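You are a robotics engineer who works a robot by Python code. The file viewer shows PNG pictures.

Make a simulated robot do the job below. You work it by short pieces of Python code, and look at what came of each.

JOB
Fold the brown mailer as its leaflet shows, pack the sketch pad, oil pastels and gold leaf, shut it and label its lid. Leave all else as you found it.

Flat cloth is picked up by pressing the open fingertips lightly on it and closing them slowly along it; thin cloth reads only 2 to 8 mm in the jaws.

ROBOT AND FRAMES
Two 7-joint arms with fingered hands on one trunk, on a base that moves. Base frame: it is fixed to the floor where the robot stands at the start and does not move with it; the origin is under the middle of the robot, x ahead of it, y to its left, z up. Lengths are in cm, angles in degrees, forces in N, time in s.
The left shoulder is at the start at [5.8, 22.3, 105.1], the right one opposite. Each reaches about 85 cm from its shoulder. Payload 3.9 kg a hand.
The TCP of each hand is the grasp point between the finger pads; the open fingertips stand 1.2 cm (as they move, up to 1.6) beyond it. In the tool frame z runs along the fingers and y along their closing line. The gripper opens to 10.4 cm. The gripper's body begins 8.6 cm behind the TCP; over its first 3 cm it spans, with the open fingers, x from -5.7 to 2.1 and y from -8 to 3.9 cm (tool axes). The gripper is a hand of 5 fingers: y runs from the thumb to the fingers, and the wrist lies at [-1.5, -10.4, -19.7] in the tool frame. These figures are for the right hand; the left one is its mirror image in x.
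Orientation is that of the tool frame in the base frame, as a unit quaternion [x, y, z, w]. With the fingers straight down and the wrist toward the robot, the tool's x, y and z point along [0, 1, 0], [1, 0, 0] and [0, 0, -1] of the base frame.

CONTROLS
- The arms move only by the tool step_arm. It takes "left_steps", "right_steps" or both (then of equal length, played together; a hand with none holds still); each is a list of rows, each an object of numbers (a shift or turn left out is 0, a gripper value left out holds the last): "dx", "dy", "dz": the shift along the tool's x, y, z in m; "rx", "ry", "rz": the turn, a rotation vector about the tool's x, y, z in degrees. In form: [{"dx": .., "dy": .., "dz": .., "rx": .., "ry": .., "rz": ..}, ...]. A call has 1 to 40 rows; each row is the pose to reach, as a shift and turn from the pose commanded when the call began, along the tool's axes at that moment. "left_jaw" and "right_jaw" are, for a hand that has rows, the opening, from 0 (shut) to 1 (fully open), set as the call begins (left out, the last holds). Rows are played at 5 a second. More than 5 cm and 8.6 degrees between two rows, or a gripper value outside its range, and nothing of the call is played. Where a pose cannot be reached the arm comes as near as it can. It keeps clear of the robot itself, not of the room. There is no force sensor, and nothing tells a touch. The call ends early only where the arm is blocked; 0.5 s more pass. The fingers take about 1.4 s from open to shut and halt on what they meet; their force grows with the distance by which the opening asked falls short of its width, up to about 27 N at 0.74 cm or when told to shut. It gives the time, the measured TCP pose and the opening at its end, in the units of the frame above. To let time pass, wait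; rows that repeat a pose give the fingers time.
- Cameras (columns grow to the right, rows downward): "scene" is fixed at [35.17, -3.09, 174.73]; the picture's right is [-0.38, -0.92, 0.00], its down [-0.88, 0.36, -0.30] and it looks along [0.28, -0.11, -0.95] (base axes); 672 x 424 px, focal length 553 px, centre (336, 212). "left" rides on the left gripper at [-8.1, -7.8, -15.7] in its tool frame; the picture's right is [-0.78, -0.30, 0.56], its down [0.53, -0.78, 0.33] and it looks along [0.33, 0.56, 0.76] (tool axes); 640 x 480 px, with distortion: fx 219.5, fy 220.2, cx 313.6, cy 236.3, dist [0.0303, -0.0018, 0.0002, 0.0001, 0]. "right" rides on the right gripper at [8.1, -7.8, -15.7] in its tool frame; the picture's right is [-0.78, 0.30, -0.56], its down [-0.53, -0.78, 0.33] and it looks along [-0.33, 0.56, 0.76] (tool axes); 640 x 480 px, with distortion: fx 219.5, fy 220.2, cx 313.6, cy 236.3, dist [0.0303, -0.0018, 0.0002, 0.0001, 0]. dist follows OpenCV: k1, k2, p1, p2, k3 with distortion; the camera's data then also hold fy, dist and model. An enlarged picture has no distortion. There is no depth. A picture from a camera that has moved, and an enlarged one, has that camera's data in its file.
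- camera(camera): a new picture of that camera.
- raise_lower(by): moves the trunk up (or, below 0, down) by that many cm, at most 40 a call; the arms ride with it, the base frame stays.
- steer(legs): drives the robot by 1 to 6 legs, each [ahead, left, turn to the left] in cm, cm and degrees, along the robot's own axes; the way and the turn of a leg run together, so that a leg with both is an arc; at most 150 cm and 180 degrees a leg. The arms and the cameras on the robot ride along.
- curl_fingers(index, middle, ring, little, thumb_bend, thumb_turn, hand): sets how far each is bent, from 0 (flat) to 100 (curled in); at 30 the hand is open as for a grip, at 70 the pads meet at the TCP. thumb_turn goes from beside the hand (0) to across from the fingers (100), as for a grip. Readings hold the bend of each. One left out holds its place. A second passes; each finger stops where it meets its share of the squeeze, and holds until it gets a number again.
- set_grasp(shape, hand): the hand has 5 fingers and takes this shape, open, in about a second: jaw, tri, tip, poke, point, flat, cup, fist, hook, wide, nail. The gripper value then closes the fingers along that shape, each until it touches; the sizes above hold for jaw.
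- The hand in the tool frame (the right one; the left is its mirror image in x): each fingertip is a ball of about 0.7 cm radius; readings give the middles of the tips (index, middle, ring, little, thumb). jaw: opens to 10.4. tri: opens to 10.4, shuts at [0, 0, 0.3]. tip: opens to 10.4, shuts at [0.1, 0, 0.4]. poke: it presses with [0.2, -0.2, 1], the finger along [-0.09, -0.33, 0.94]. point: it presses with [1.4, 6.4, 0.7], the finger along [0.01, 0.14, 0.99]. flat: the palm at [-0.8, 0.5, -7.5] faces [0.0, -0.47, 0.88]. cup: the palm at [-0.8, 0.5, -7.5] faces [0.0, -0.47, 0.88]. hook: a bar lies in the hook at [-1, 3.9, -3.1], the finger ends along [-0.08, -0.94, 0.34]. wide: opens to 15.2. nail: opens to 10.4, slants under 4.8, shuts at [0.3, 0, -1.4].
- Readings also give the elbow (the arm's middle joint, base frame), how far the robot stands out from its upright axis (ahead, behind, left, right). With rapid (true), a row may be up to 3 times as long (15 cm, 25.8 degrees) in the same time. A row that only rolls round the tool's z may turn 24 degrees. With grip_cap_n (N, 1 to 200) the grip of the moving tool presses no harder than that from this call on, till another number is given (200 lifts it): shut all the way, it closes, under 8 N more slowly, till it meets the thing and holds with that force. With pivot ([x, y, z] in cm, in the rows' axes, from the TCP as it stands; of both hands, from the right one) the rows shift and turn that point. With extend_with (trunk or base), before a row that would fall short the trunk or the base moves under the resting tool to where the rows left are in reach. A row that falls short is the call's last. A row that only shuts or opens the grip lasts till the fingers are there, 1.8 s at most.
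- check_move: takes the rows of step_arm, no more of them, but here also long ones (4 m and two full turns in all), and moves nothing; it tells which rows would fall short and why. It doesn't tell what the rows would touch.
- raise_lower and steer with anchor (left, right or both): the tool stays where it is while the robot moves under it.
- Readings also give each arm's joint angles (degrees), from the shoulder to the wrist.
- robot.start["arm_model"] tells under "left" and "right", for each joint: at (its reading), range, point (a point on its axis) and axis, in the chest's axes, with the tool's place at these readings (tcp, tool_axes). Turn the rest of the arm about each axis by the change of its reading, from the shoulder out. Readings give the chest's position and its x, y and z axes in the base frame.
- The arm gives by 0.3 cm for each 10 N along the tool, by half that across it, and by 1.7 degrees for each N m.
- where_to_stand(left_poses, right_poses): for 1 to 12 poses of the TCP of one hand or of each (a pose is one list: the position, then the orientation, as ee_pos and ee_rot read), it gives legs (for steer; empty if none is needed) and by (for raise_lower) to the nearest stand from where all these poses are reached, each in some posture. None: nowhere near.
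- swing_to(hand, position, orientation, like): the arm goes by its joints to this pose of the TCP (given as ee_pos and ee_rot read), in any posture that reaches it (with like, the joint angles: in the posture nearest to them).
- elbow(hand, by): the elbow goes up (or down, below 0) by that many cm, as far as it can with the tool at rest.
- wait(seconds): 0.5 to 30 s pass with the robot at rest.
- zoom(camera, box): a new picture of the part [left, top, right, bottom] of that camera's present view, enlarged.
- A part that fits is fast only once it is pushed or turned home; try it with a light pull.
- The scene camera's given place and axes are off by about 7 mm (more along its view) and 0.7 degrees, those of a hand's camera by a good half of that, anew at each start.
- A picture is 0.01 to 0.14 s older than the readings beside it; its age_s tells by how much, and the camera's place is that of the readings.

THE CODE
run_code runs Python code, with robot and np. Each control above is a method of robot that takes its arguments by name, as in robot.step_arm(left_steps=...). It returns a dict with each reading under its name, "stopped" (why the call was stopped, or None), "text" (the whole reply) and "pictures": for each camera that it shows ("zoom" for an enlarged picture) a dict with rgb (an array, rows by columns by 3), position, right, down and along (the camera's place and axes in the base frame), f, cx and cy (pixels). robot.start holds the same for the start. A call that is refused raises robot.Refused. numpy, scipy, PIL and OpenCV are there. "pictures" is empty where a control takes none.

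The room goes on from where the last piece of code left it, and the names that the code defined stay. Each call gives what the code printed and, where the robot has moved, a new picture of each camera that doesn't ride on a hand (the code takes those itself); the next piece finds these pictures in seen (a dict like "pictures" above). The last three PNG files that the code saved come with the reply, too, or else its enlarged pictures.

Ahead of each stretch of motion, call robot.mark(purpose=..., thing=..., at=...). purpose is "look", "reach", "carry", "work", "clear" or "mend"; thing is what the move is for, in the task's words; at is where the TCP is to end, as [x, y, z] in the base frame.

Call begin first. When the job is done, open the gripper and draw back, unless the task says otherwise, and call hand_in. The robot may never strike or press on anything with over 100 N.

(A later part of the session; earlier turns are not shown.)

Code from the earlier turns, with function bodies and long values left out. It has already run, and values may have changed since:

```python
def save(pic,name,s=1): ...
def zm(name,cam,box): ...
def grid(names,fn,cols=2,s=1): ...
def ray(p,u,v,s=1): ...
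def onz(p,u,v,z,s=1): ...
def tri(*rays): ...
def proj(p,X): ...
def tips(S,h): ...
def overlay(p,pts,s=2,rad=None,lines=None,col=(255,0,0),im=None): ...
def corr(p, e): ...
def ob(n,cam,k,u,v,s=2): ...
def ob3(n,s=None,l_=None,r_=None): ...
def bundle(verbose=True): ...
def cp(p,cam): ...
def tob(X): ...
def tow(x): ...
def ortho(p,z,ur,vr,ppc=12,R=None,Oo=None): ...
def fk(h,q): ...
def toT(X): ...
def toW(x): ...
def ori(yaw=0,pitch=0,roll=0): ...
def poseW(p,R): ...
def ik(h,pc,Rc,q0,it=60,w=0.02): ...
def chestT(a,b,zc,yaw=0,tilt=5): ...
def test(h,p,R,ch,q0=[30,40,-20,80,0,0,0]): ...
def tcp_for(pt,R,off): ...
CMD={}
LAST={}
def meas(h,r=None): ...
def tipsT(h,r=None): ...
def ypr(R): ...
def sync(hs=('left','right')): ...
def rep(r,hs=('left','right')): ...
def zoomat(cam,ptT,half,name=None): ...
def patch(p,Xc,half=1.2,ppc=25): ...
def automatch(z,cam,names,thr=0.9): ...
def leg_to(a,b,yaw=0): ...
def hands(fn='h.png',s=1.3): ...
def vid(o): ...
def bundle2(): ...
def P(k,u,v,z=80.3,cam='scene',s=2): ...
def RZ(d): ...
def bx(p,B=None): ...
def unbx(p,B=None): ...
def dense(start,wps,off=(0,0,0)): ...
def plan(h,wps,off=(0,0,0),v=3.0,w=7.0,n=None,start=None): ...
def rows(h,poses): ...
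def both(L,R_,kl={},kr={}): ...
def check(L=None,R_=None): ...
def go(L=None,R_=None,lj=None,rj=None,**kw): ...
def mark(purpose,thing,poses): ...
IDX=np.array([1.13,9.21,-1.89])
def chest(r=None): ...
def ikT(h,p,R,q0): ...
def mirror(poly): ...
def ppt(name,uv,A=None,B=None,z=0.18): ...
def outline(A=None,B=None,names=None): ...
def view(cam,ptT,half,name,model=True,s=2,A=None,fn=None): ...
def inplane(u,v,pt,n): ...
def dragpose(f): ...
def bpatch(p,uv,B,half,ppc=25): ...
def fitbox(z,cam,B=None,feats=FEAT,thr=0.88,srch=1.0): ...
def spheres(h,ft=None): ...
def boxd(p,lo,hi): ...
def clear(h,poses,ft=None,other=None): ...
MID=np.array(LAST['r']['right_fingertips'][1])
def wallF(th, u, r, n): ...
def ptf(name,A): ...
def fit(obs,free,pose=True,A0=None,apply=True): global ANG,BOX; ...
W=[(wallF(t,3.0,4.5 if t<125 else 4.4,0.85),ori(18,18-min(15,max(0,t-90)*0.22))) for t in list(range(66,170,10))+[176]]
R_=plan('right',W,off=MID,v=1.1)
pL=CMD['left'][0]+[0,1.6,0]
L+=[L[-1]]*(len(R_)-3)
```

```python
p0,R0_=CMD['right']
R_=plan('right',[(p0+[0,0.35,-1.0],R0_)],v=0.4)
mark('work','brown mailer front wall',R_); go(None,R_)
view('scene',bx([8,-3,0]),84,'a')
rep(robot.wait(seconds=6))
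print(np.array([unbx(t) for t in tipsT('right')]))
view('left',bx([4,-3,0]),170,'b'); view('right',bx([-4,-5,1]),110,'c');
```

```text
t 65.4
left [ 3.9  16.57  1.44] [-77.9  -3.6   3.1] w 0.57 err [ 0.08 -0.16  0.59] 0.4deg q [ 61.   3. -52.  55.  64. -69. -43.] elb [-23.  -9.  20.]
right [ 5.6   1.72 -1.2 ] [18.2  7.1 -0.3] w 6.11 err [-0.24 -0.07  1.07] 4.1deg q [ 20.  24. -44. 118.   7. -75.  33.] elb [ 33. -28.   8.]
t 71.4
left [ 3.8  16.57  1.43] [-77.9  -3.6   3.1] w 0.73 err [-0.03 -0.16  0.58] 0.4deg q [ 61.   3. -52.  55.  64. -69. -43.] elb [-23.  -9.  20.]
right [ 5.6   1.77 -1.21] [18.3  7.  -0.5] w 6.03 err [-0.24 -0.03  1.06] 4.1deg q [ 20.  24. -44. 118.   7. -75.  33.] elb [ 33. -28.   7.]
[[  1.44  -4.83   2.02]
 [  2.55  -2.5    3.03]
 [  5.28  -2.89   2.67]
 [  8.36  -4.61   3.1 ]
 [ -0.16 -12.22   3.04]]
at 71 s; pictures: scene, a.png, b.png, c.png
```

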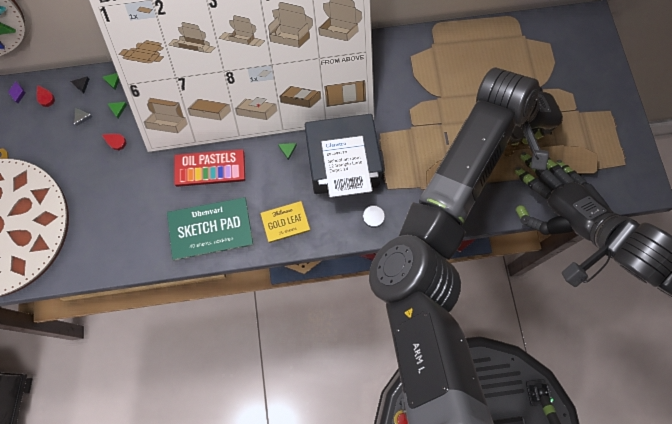

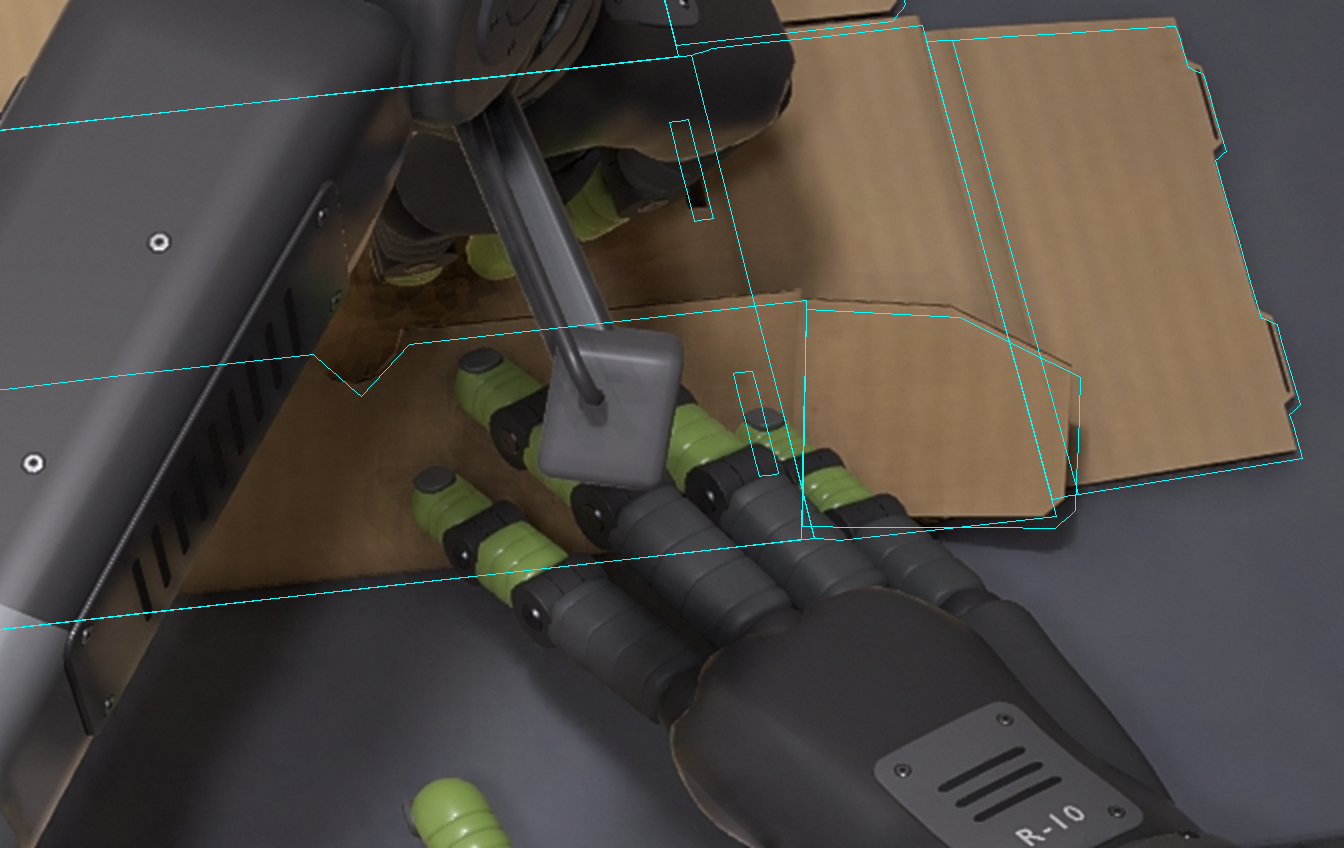

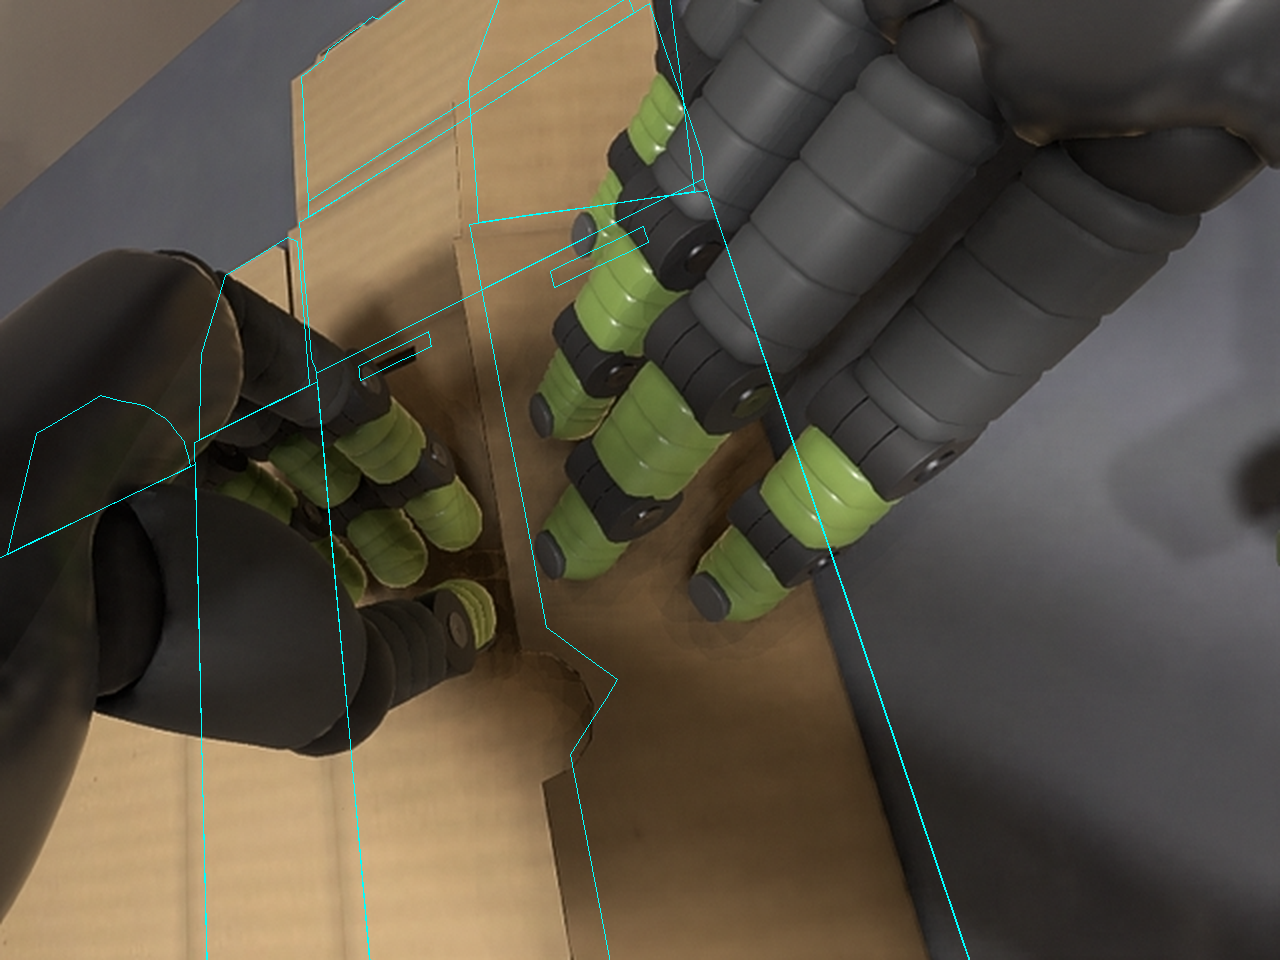

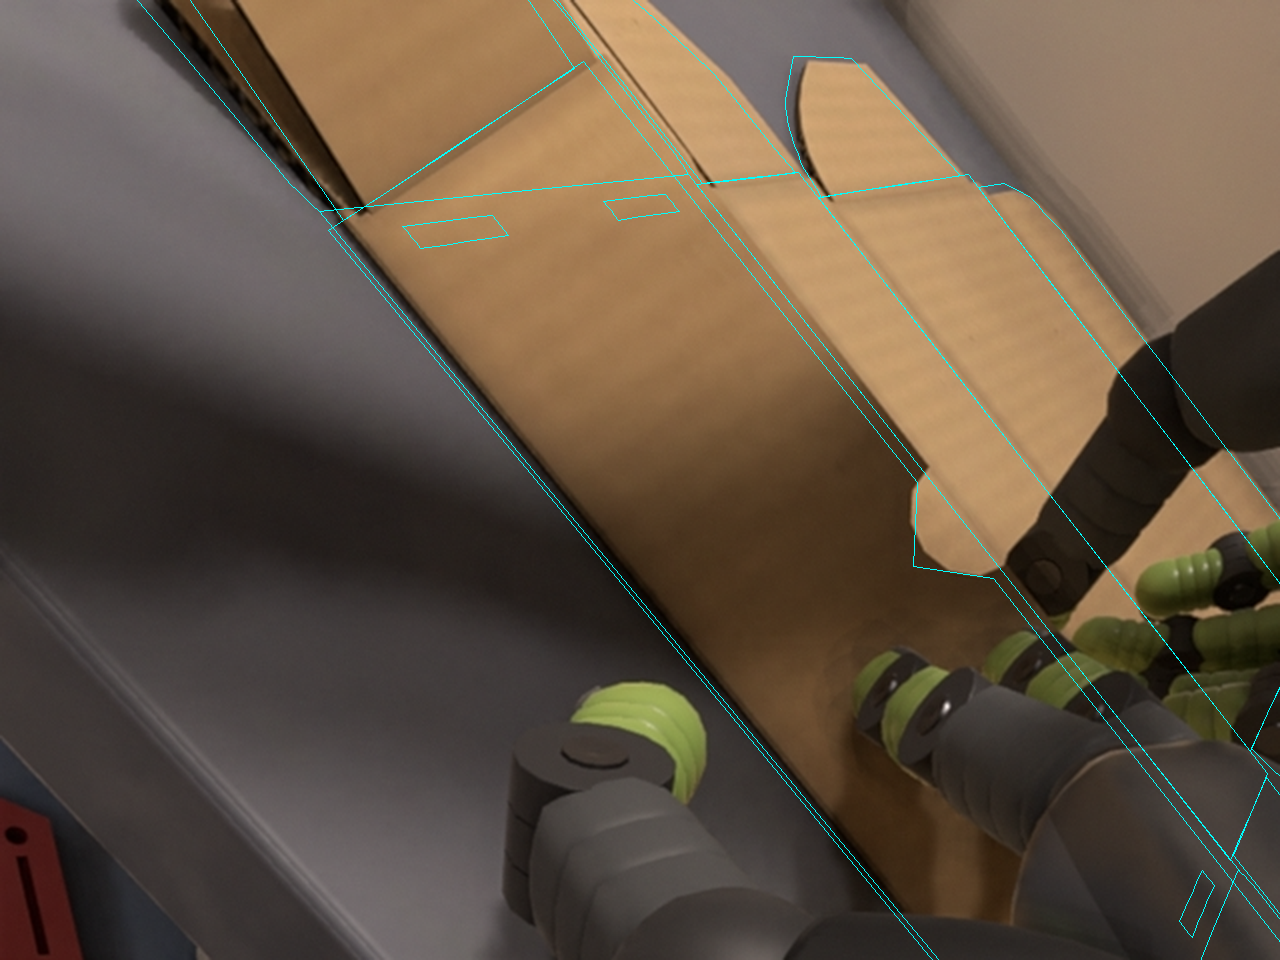

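```python
BOX=np.array([0.3,15.1,-1.8])
W=[(wallF(t,3.0,4.2,0.85),ori(18,18-min(15,max(0,t-90)*0.22))) for t in range(150,85,-15)]+[([6.5,3.5,4.8],ori(20,15))]
R_=plan('right',W,off=MID,v=1.3)
mark('clear','brown mailer front wall',R_); go(None,R_)
ANG={'F':77}
view('scene',bx([8,-3,0]),84,'a'); view('left',bx([2,-5,0]),200,'b');
```

```text
t 74.2
left [ 3.75 16.56  1.53] [-78.1  -3.7   2.8] w 0.57 err [-0.08 -0.17  0.68] 0.4deg q [ 61.   3. -52.  55.  64. -69. -43.] elb [-23.  -9.  20.]
right [ 8.87 -6.06  0.08] [19.7 15.2 -0.1] w 6.13 err [ 0.08 -0.11 -0.08] 0.4deg q [  4.  37. -43. 136.  -4. -66.  40.] elb [ 39. -37.   9.]
at 74 s; pictures: scene, a.png, b.png
```

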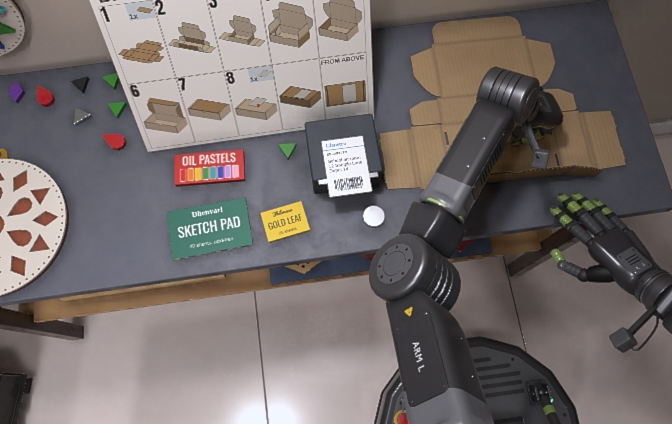

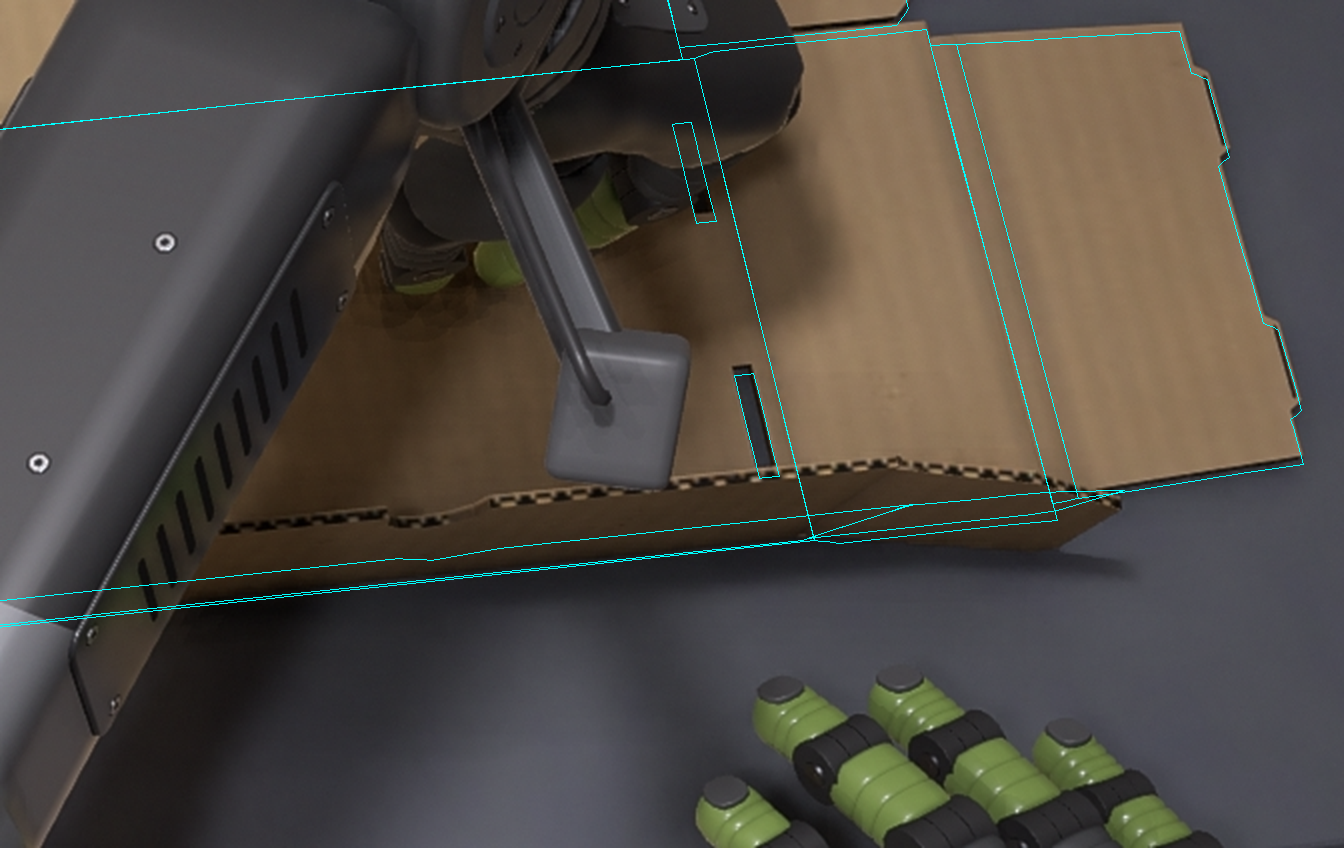

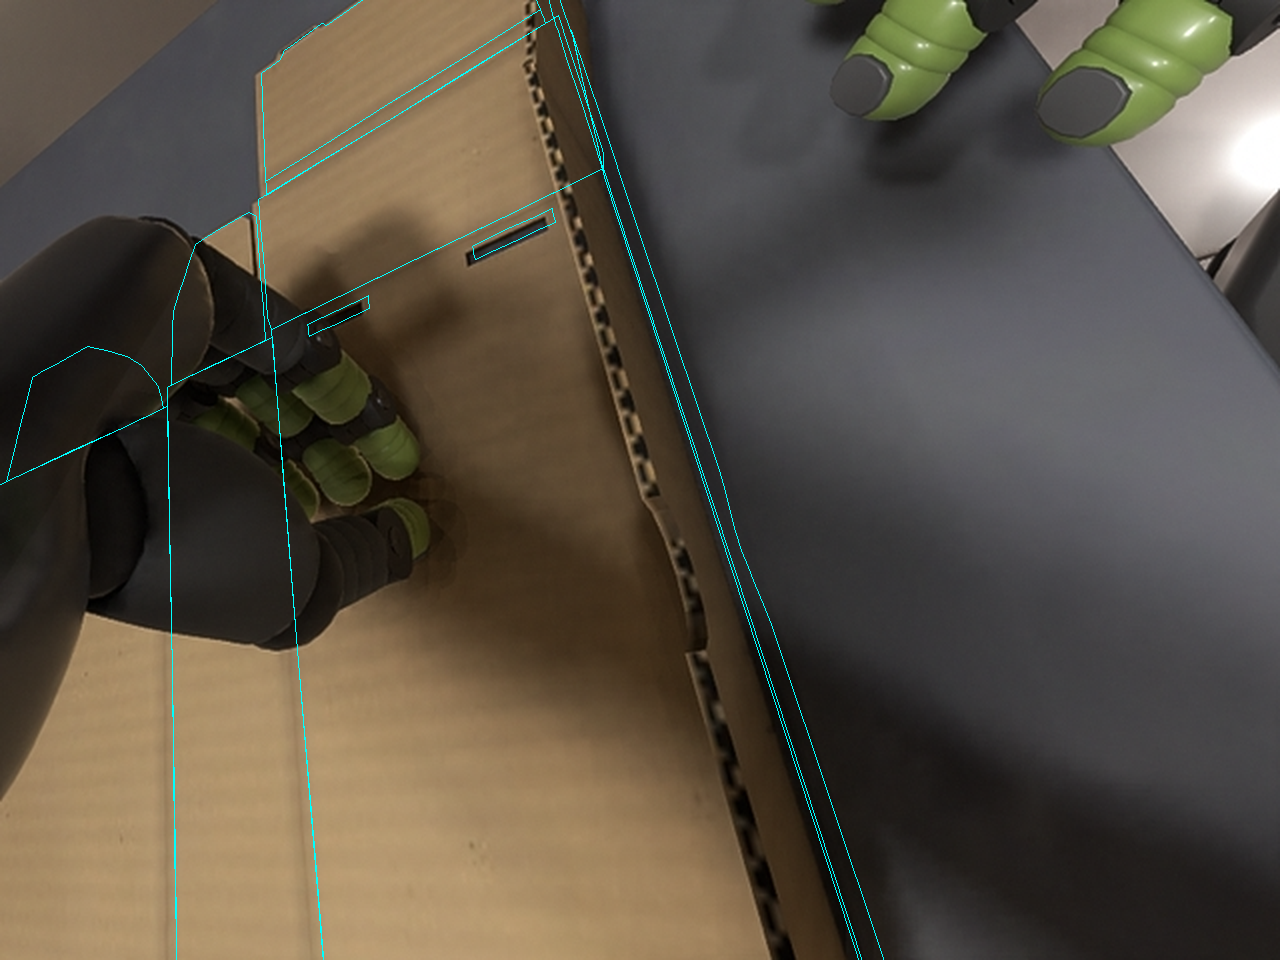

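```python
ANG={'F':86,'eFR':-15,'eFL':-15}
fit([('a','scene','iR',(21.84,-5.49),1302,455),('a','scene','eFR',(15.66,-9.77),1123,499),('a','scene','floor',(9.46,-1.92),732,368),('a','scene','iR',(21.84,5.49),1182,22),('a','scene','oR',(15.93,6.2),925,20),('a','scene','F',(-1.08,-11.57),386,507),('a','scene','F',(1.08,-11.57),489,496),('a','scene','F',(10.1,-11.57),898,457),
('b','left','iR',(21.84,5.49),256,73),('b','left','F',(-1.08,-11.57),685,654),('b','left','F',(1.08,-11.57),642,498),('b','left','floor',(9.46,-1.92),468,267),('b','left','floor',(9.92,-4.46),543,216)],['F','eFR'])
view('right',bx([0,-6,3]),150,'b');
```

```text
{'F': 85.18, 'eFR': -9.87} [ 0.3  15.49 -2.35] res [0.09 0.06 0.11 0.08 0.02 0.03 0.06 0.05 0.12 0.15 0.07 0.08 0.04]
at 74 s; pictures: b.png
```

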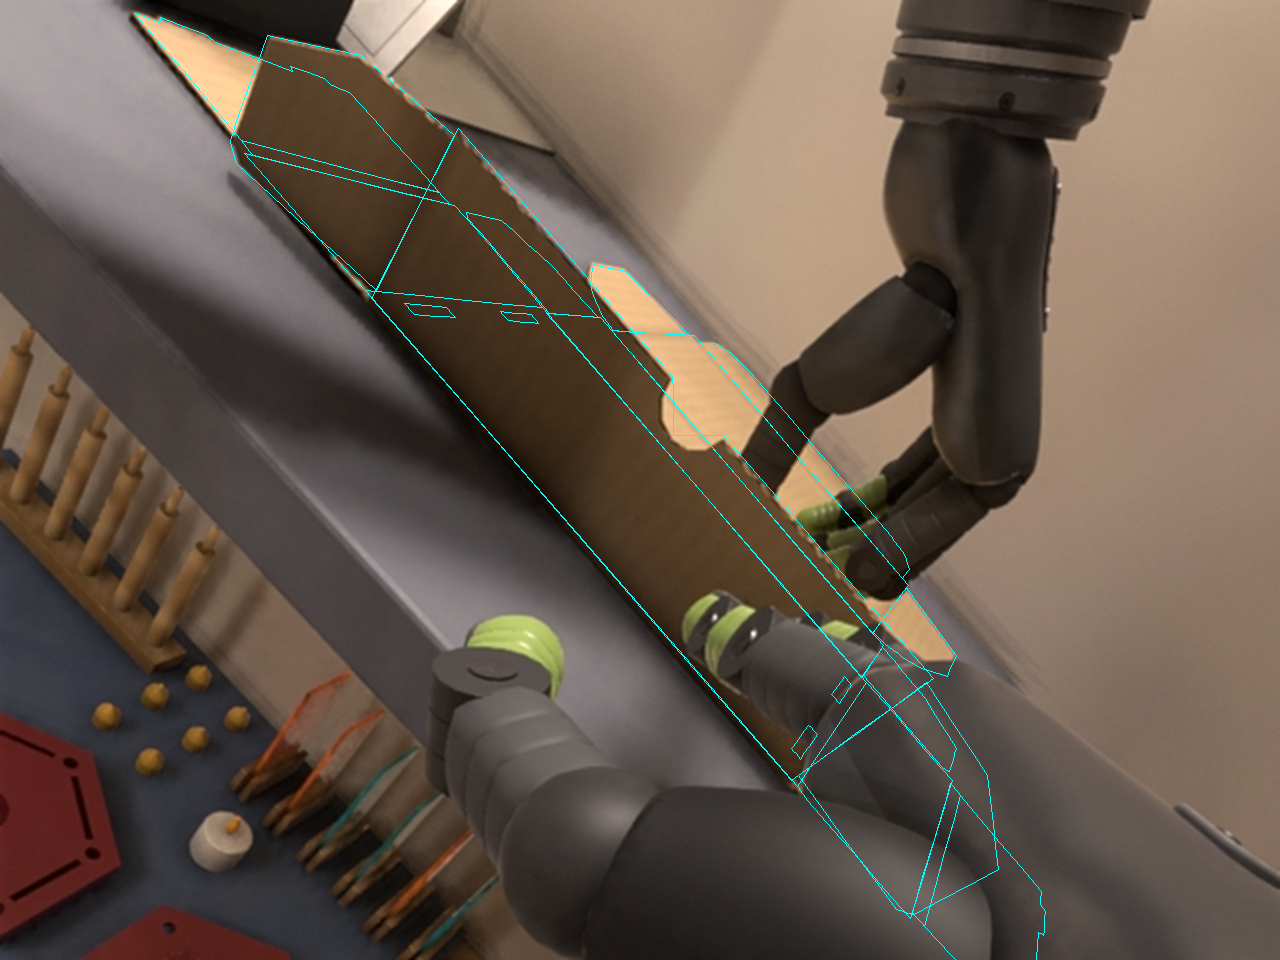

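```python
Rr=ori(60,0)
R_=plan('right',[([14,2,9],ori(30,8)),([25,8,11],ori(50,0)),([28,15,9],Rr)],off=IDX,v=3.5)
RL=ori(BOX[2],4); pg=ppt('F',[(-3.6,-9.9)],z=0.09)[0]; print(pg)
p0,R0_=CMD['left']
L=plan('left',[(p0+[0,0,4.5],R0_),(p0+[-1.5,-1.5,7.5],ori(-62,-2,1)),(pg+[0,1.0,5.0],ori(-10,2)),(pg+[0,0,3.0],RL),(pg,RL)],v=2.5,w=8)
n=max(len(L),len(R_)); R_=plan('right',[([14,2,9],ori(30,8)),([25,8,11],ori(50,0)),([28,15,9],Rr)],off=IDX,n=n-4); R_+=[R_[-1]]*4
clear('right',R_,other=L); check(L,R_)
for p,R in L: print(unbx(p),ypr(R).round(0),unbx(p+R@[0,-2.8,0.3]),unbx(p+R@[4.3,2.9,-1.2]))
```

```text
[-3.56  9.22  3.92]
right {'table': (4.6, 't0', 0)}
14 rows: every row is in reach
left fingertips at the last pose, as now bent (base frame): [[57.0, -41.8, 83.7], [57.6, -40.2, 83.8], [58.1, -38.7, 84.0], [58.7, -37.2, 85.4], [55.3, -40.6, 83.7]]
right fingertips at the last pose, as now bent (base frame): [[54.2, -73.0, 89.3], [56.6, -73.7, 89.2], [57.6, -75.8, 89.6], [57.5, -79.1, 90.6], [46.9, -74.6, 91.0]]
[3.47 1.38 2.15] [-78.  -4.   3.] [0.74 0.7  2.05] [5.32 6.22 3.37]
[3.47 1.38 4.55] [-78.  -4.   3.] [0.74 0.7  4.45] [5.32 6.22 5.77]
[3.02 0.9  6.29] [-73.  -3.   2.] [ 0.36 -0.02  6.15] [4.42 5.89 7.5 ]
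[2.35 0.17 7.69] [-66.  -2.   1.] [-0.16 -1.09  7.5 ] [3.06 5.31 8.88]
[ 1.59 -0.58  8.39] [-58.  -2.   1.] [-0.73 -2.16  8.18] [1.6  4.6  9.59]
[ 0.74 -1.37  8.48] [-50.  -1.   1.] [-1.34 -3.25  8.23] [0.04 3.76 9.71]
[-0.11 -2.16  8.57] [-42.  -0.   1.] [-1.91 -4.3   8.29] [-1.51  2.82  9.83]
[-0.93 -2.92  8.65] [-35.   0.   1.] [-2.44 -5.28  8.34] [-2.98  1.82  9.93]
[-1.78 -3.71  8.74] [-27.   1.   1.] [-2.95 -6.24  8.4 ] [-4.46  0.7  10.03]
[-2.63 -4.49  8.82] [-19.   1.   0.] [-3.44 -7.16  8.45] [-5.89 -0.5  10.12]
[-3.45 -5.25  8.9 ] [-12.   2.   0.] [-3.91 -8.01  8.51] [-7.22 -1.73 10.21]
[-3.61 -6.19  7.4 ] [-4.  4.  0.] [-3.7  -8.97  6.93] [-7.82 -3.24  8.78]
[-3.6  -6.43  5.12] [-2.  4.  0.] [-3.6  -9.2   4.63] [-7.9  -3.62  6.52]
[-3.6  -6.43  3.92] [-2.  4.  0.] [-3.6  -9.2   3.43] [-7.9  -3.62  5.32]
at 74 s; pictures: scene
```

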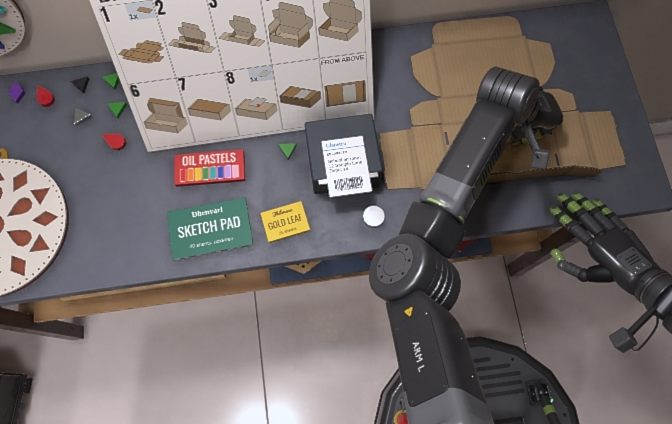

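```python
mark('reach','brown mailer front wall',L); go(L,R_,lj=0.33)
robot.mark(purpose='reach',thing='brown mailer back wall',at=list(toW(CMD['right'][0])))
rep(robot.curl_fingers(hand='right',thumb_bend=10,thumb_turn=100),['right'])
print(LAST['r']['right_fingertips'],LAST['r']['right_bend']); print(np.array([unbx(t) for t in tipsT('left')]))
view('right',bx([0,-3,3]),150,'b'); view('left',bx([0,-6,3]),150,'a');
```

```text
t 78.2
left [-3.71  9.13  4.03] [-2.3  3.9 -0.2] w 3.49 err [-0.15 -0.08  0.11] 0.2deg q [ 43.  16. -54. 106.  10. -91.  55.] elb [-31. -16.  13.]
right [36.59 11.48  7.08] [59.7 -0.   0.1] w 6.19 err [ 0.05  0.11 -0.03] 0.3deg q [ 49.  54. -35.  74.  92. -77. -56.] elb [ 47. -22.  23.]
t 79.5
right [36.59 11.48  7.06] [59.7 -0.1  0.2] w 15.47 err [ 0.05  0.11 -0.05] 0.4deg q [ 49.  54. -35.  73.  92. -77. -56.] elb [ 47. -22.  23.]
[[1.07, 9.38, -2.1], [-1.13, 10.62, -2.06], [-3.31, 9.8, -2.44], [-5.53, 7.39, -3.38], [6.84, -6.56, -2.38]] [1.0, 0.0, 0.0, 2.0, 26.0, 49.0]
[[-3.15 -3.99  3.76]
 [-4.92 -4.1   3.8 ]
 [-6.45 -3.97  4.14]
 [-8.06 -3.98  5.41]
 [-3.82 -8.94  3.5 ]]
at 80 s; pictures: scene, b.png, a.png
```

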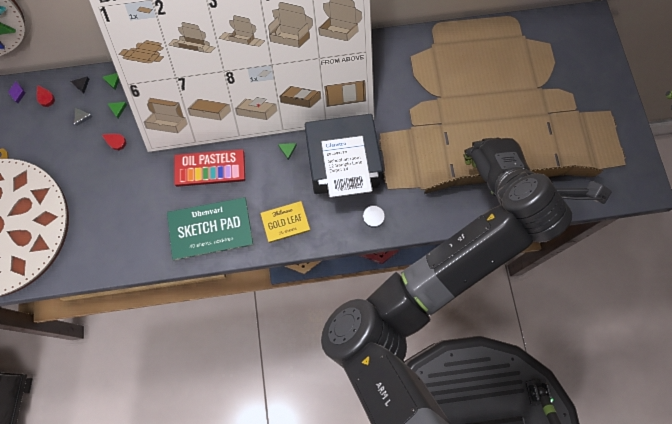

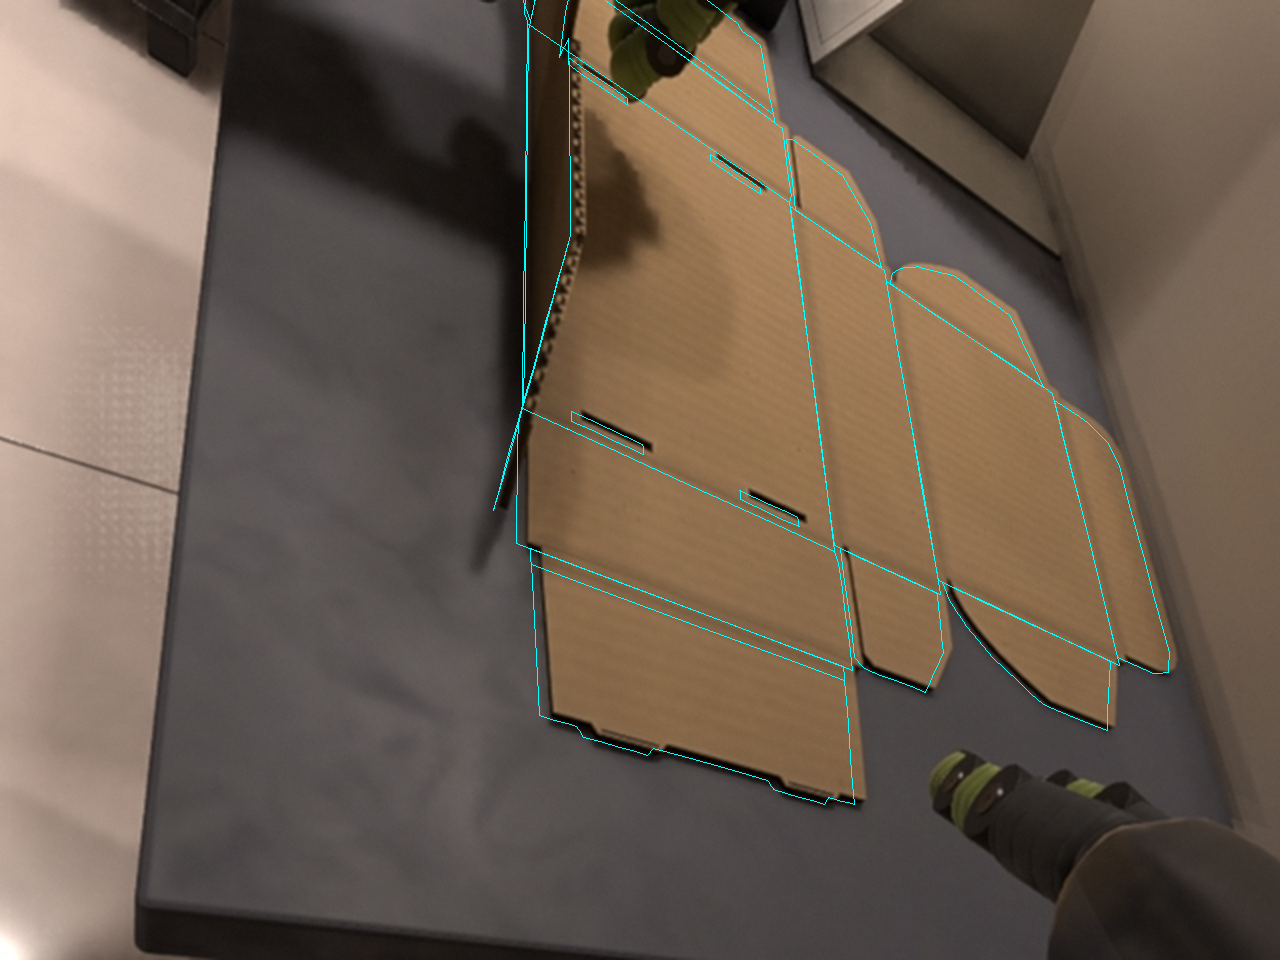

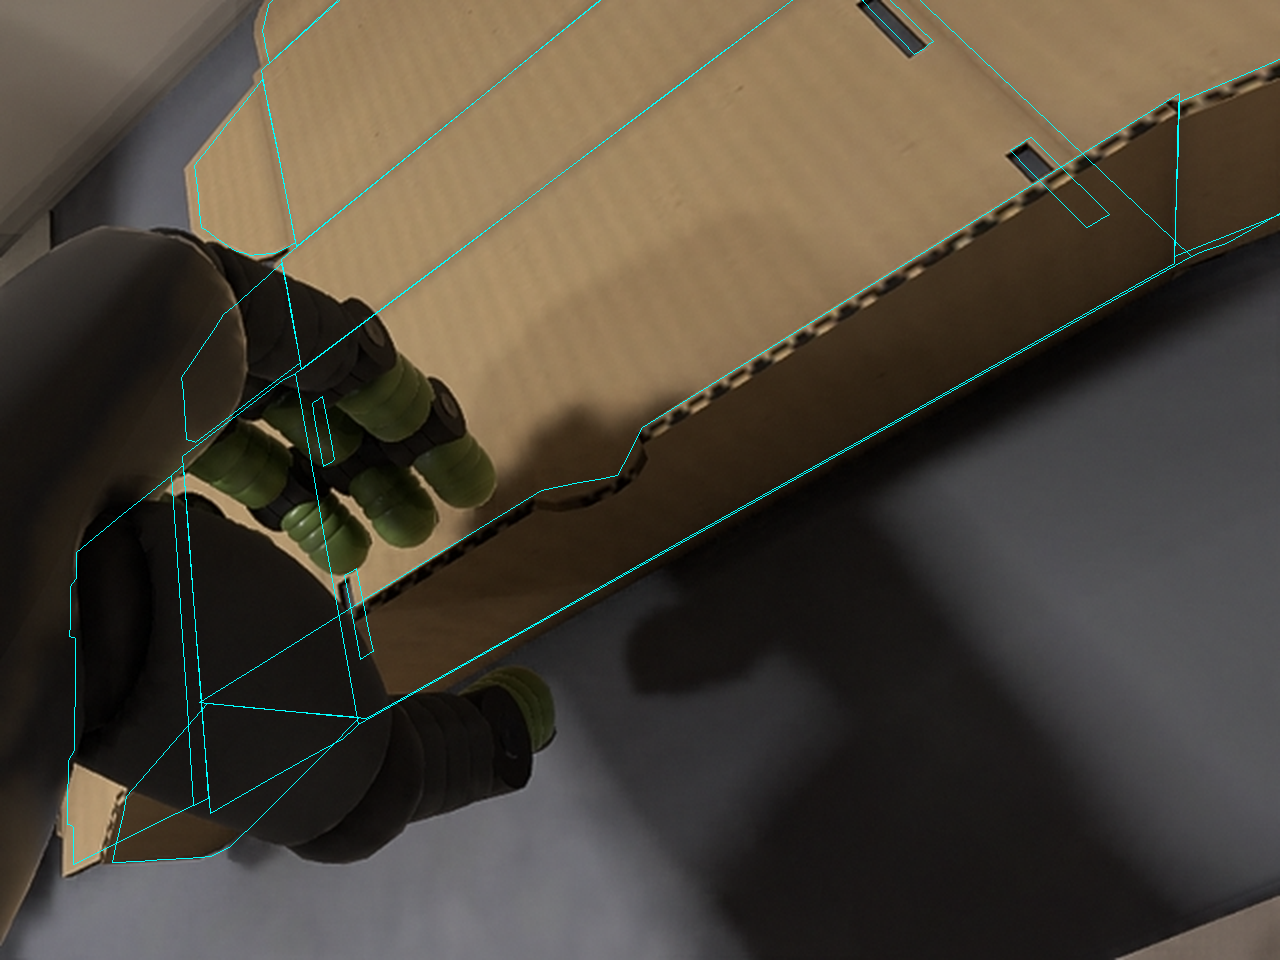

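```python
def ramp(phi,a,b,yaw,pitch):
    f=np.radians(phi); B=np.array([a,b,yaw])   # b: place of the front crease
    c=np.array([a,b,0.1+34.3*np.sin(f)]); g=np.radians(phi-5)
    return c+RZ(yaw)@[-3.6,3.85*np.sin(g),3.85*np.cos(g)],ori(yaw,pitch)
W=[ramp(4,1.5,7.5,-1.5,2),ramp(14,3.5,3.5,-0.5,-4),ramp(24,4.5,1.0,0,-9)]
L=plan('left',W,v=2.2); check(L)
robot.mark(purpose='reach',thing='brown mailer front wall',at=list(toW(CMD['left'][0])))
go([CMD['left']],lj=0,grip_cap_n=12)
print(LAST['r']['right_fingertips'],LAST['r']['right_bend'])
view('left',bx([-2,-6,3]),110,'a',model=False);
```

```text
9 rows: every row is in reach
left fingertips at the last pose, as now bent (base frame): [[50.7, -44.7, 97.1], [51.0, -43.0, 97.1], [51.5, -41.5, 97.5], [52.3, -40.1, 98.6], [46.0, -42.9, 98.0]]
t 81.3
left [-3.71  9.14  4.03] [-2.3  3.9 -0. ] w 0.0 err [-0.15 -0.07  0.11] 0.2deg q [ 43.  16. -54. 106.  10. -91.  55.] elb [-31. -16.  13.]
right [36.59 11.48  7.05] [59.7 -0.1  0.2] w 15.33 err [ 0.05  0.11 -0.06] 0.4deg q [ 49.  54. -35.  73.  92. -77. -56.] elb [ 47. -22.  23.]
[[1.07, 9.38, -2.1], [-1.13, 10.62, -2.06], [-3.31, 9.8, -2.44], [-5.37, 7.39, -3.4], [0.09, -7.29, -0.33]] [1.0, 0.0, 0.0, 2.0, 15.0, 96.0]
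at 81 s; pictures: scene, a.png
```

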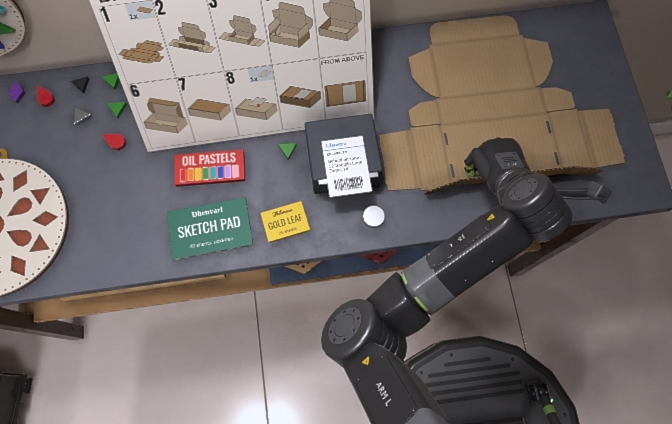

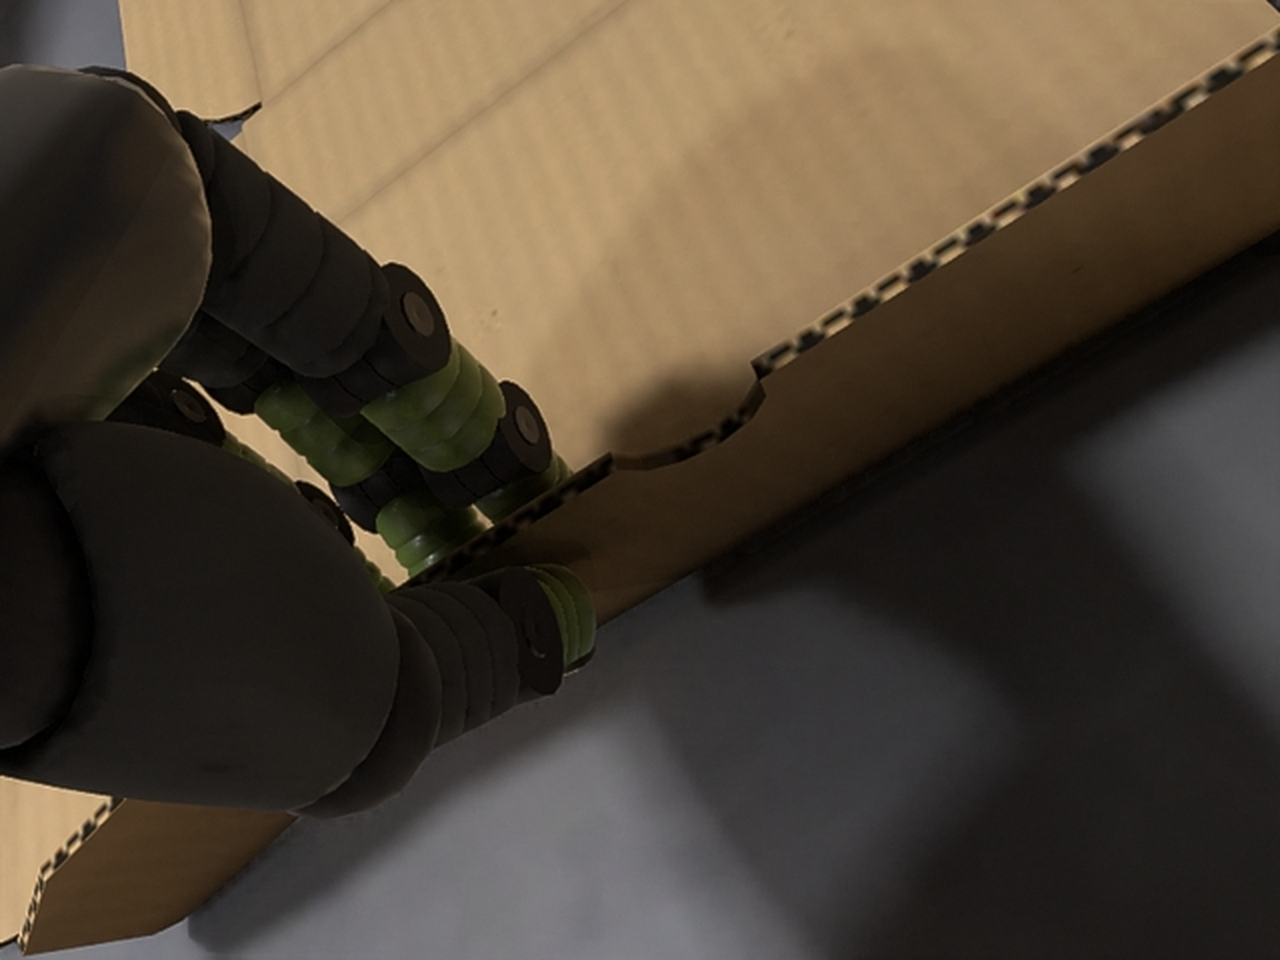

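```python
mark('work','brown mailer: tilt it to get under the back wall',L); go(L)
ANG={'F':85,'eFR':-10,'eFL':-10,'tip':-24,'dz':28.2*np.sin(np.radians(24))}; BOX=np.array([4.5,1.0+6.08*np.cos(np.radians(24)),0])
view('right',bx([8,8,6]),170,'b'); view('scene',bx([5,8,6]),130,'a');
```

```text
t 83.5
left [ 0.79  2.1  17.84] [ 0.2 -9.2  0.3] w 0.0 err [-0.11 -0.15  0.15] 0.4deg q [  71.   11.  -62.  110.   45. -116.   76.] elb [-28.  -7.  25.]
right [36.54 11.34  6.99] [59.7 -0.1  0.2] w 15.38 err [ 0.   -0.04 -0.12] 0.4deg q [ 49.  54. -35.  74.  92. -77. -56.] elb [ 47. -23.  23.]
at 84 s; pictures: scene, b.png, a.png
```

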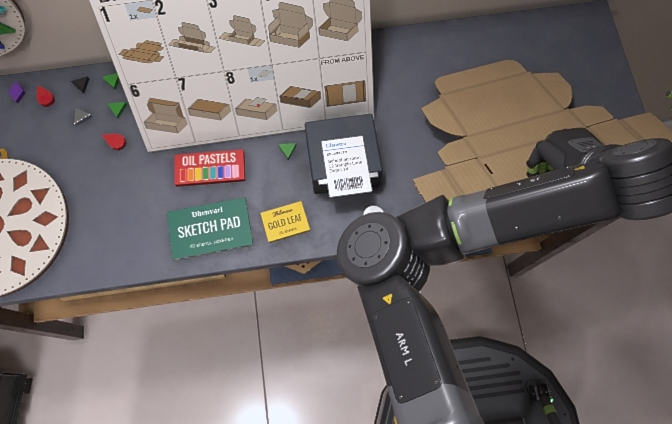

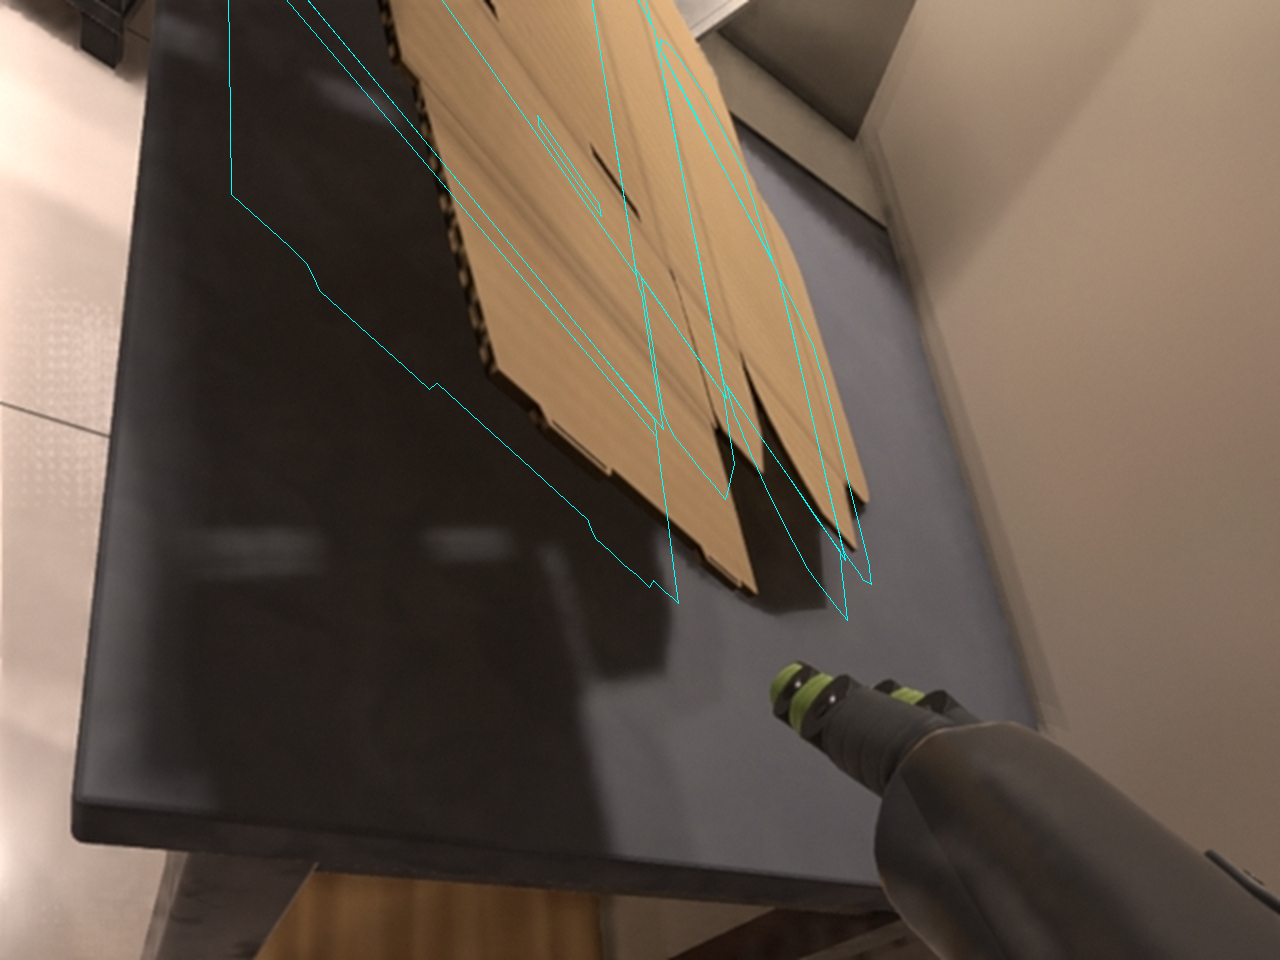

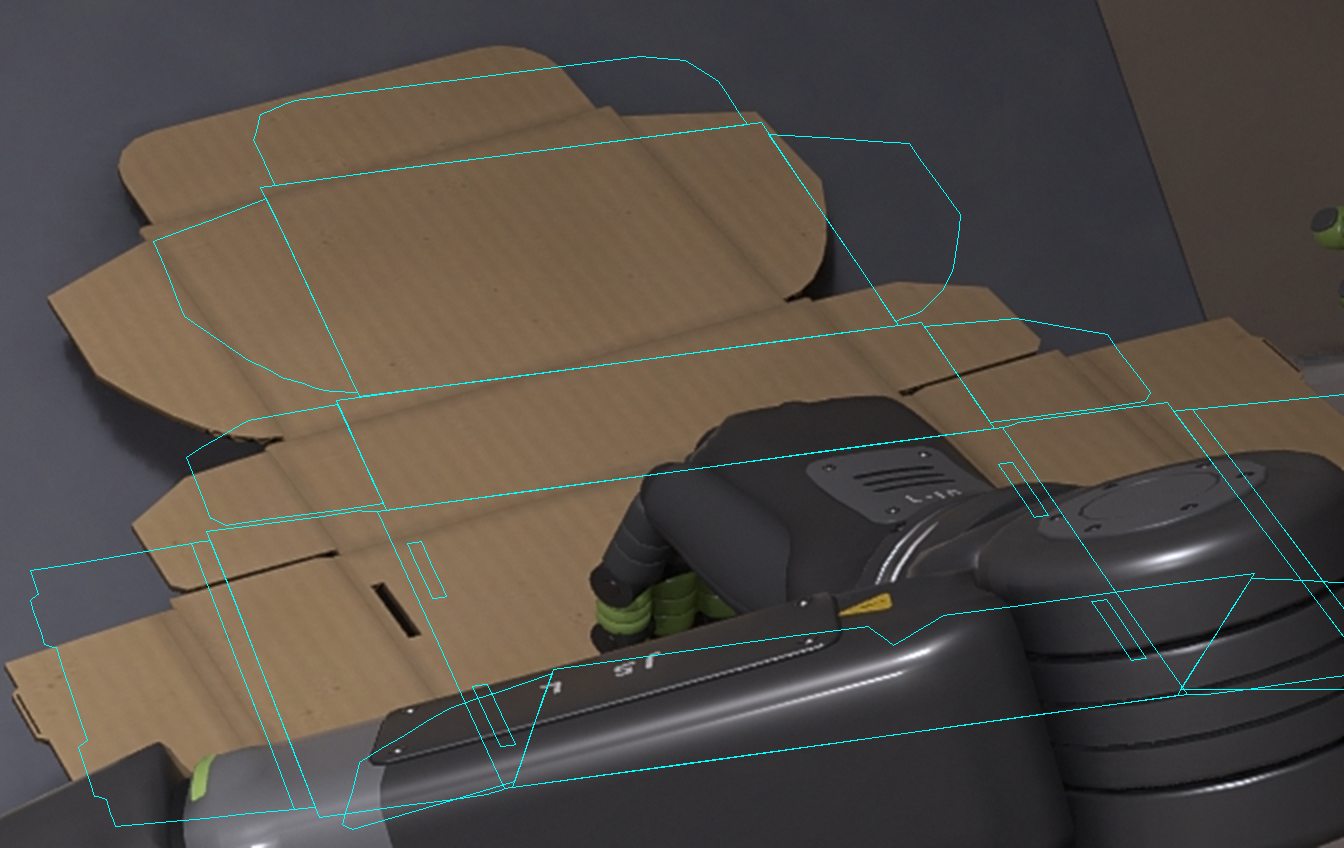

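```python
fit([('a','scene','lid',(9.28,23.35),610,105),('a','scene','lid',(-9.28,23.35),138,230),('a','scene','wL',(-13.82,21.05),47,300),('a','scene','wR',(13.82,21.05),757,112),('a','scene','eBL',(-15.66,9.77),131,526),('a','scene','eBR',(15.66,9.77),989,287),('a','scene','iL',(-21.84,5.49),5,663),('a','scene','iR',(21.84,5.49),1229,318),('a','scene','floor',(-9.46,4.46),385,582),('a','scene','floor',(-9.92,1.92),409,638),
('b','right','iR',(21.84,-5.49),494,362),('b','right','iR',(21.84,5.49),758,594),('b','right','wR',(13.82,21.05),857,548),('b','right','eBR',(15.66,9.77),764,470)],['tip','roll','dz','B','lid'])
for pn,uv in [('floor',(0,-6.08)),('floor',(10.36,-6.08)),('floor',(-10.36,-6.08)),('B',(10.07,11.57)),('wR',(12.33,14.1)),('wR',(13.82,16.8)),('eBR',(15.66,9.77)),('iR',(21.84,5.49)),('tuck',(6.6,28.2)),('tuck',(-6.6,28.2)),('iL',(-21.84,5.49)),('iL',(-21.84,-5.49))]: print(pn,uv,ppt(pn,[uv])[0])
print(LAST['r']['left_fingertips'])
```

```text
{'tip': -24.84, 'roll': 3.4, 'dz': 11.61, 'B': 1.74, 'lid': 0.52} [ 3.46  6.83 10.93] res [0.01 0.06 0.02 0.05 0.05 0.06 0.06 0.1  0.02 0.02 0.   0.09 0.06 0.06]
floor (0, -6.08) [ 4.5   1.49 14.32]
floor (10.36, -6.08) [14.71  3.19 13.77]
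floor (-10.36, -6.08) [-5.7  -0.22 14.88]
B (10.07, 11.57) [11.38 18.94  6.52]
wR (12.33, 14.1) [13.17 21.6   5.43]
wR (13.82, 16.8) [14.17 24.3   4.31]
eBR (15.66, 9.77) [17.2  18.23  6.92]
iR (21.84, 5.49) [24.02 15.39  8.29]
tuck (6.6, 28.2) [ 5.09 33.45  0.32]
tuck (-6.6, 28.2) [-7.91 31.27  1.03]
iL (-21.84, 5.49) [-19.     8.2   10.64]
iL (-21.84, -5.49) [-17.11  -1.59  15.25]
[[-0.6, 0.47, 0.55], [1.01, 0.43, 0.29], [2.72, 0.15, 0.11], [4.27, 0.27, -1.21], [-0.11, -0.8, 0.33]]
at 84 s; pictures: none, as the robot has not moved
```

```python
p0,R0_=CMD['left']
L=plan('left',[(p0+[0,0.5,0],ori(-16,-8))],w=3.5)
R_=plan('right',[([28.5,18,5],ori(66,-3))],off=IDX,n=len(L))
clear('right',R_); check(L,R_)
mark('work','brown mailer: square it',L); go(L,R_)
BOX=np.array([4.5,6.8,-2]); ANG.update(roll=0)
view('right',bx([10,10,5]),170,'b'); view('scene',bx([5,8,6]),130,'a');
```

```text
right {'table': (4.3, 't1', 5)}
6 rows: every row is in reach
left fingertips at the last pose, as now bent (base frame): [[49.0, -44.4, 97.3], [49.8, -43.0, 97.5], [50.4, -41.4, 97.8], [51.5, -40.1, 99.0], [48.2, -43.3, 97.7]]
right fingertips at the last pose, as now bent (base frame): [[57.0, -74.2, 85.3], [59.4, -74.7, 85.2], [60.7, -76.7, 85.6], [60.9, -79.9, 86.7], [47.2, -88.0, 84.6]]
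t 85.9
left [ 0.63  2.6  17.7 ] [-16.   -8.5  -0.5] w 0.0 err [-0.27 -0.16  0.01] 0.6deg q [  76.   17.  -67.  111.   53. -101.   65.] elb [-31.  -7.  28.]
right [37.42 15.28  3.65] [66.1 -2.8 -0. ] w 15.41 err [-0.04  0.03  0.06] 0.2deg q [ 58.  44. -39.  53.  88. -81. -71.] elb [ 43. -18.  23.]
at 86 s; pictures: scene, b.png, a.png
```

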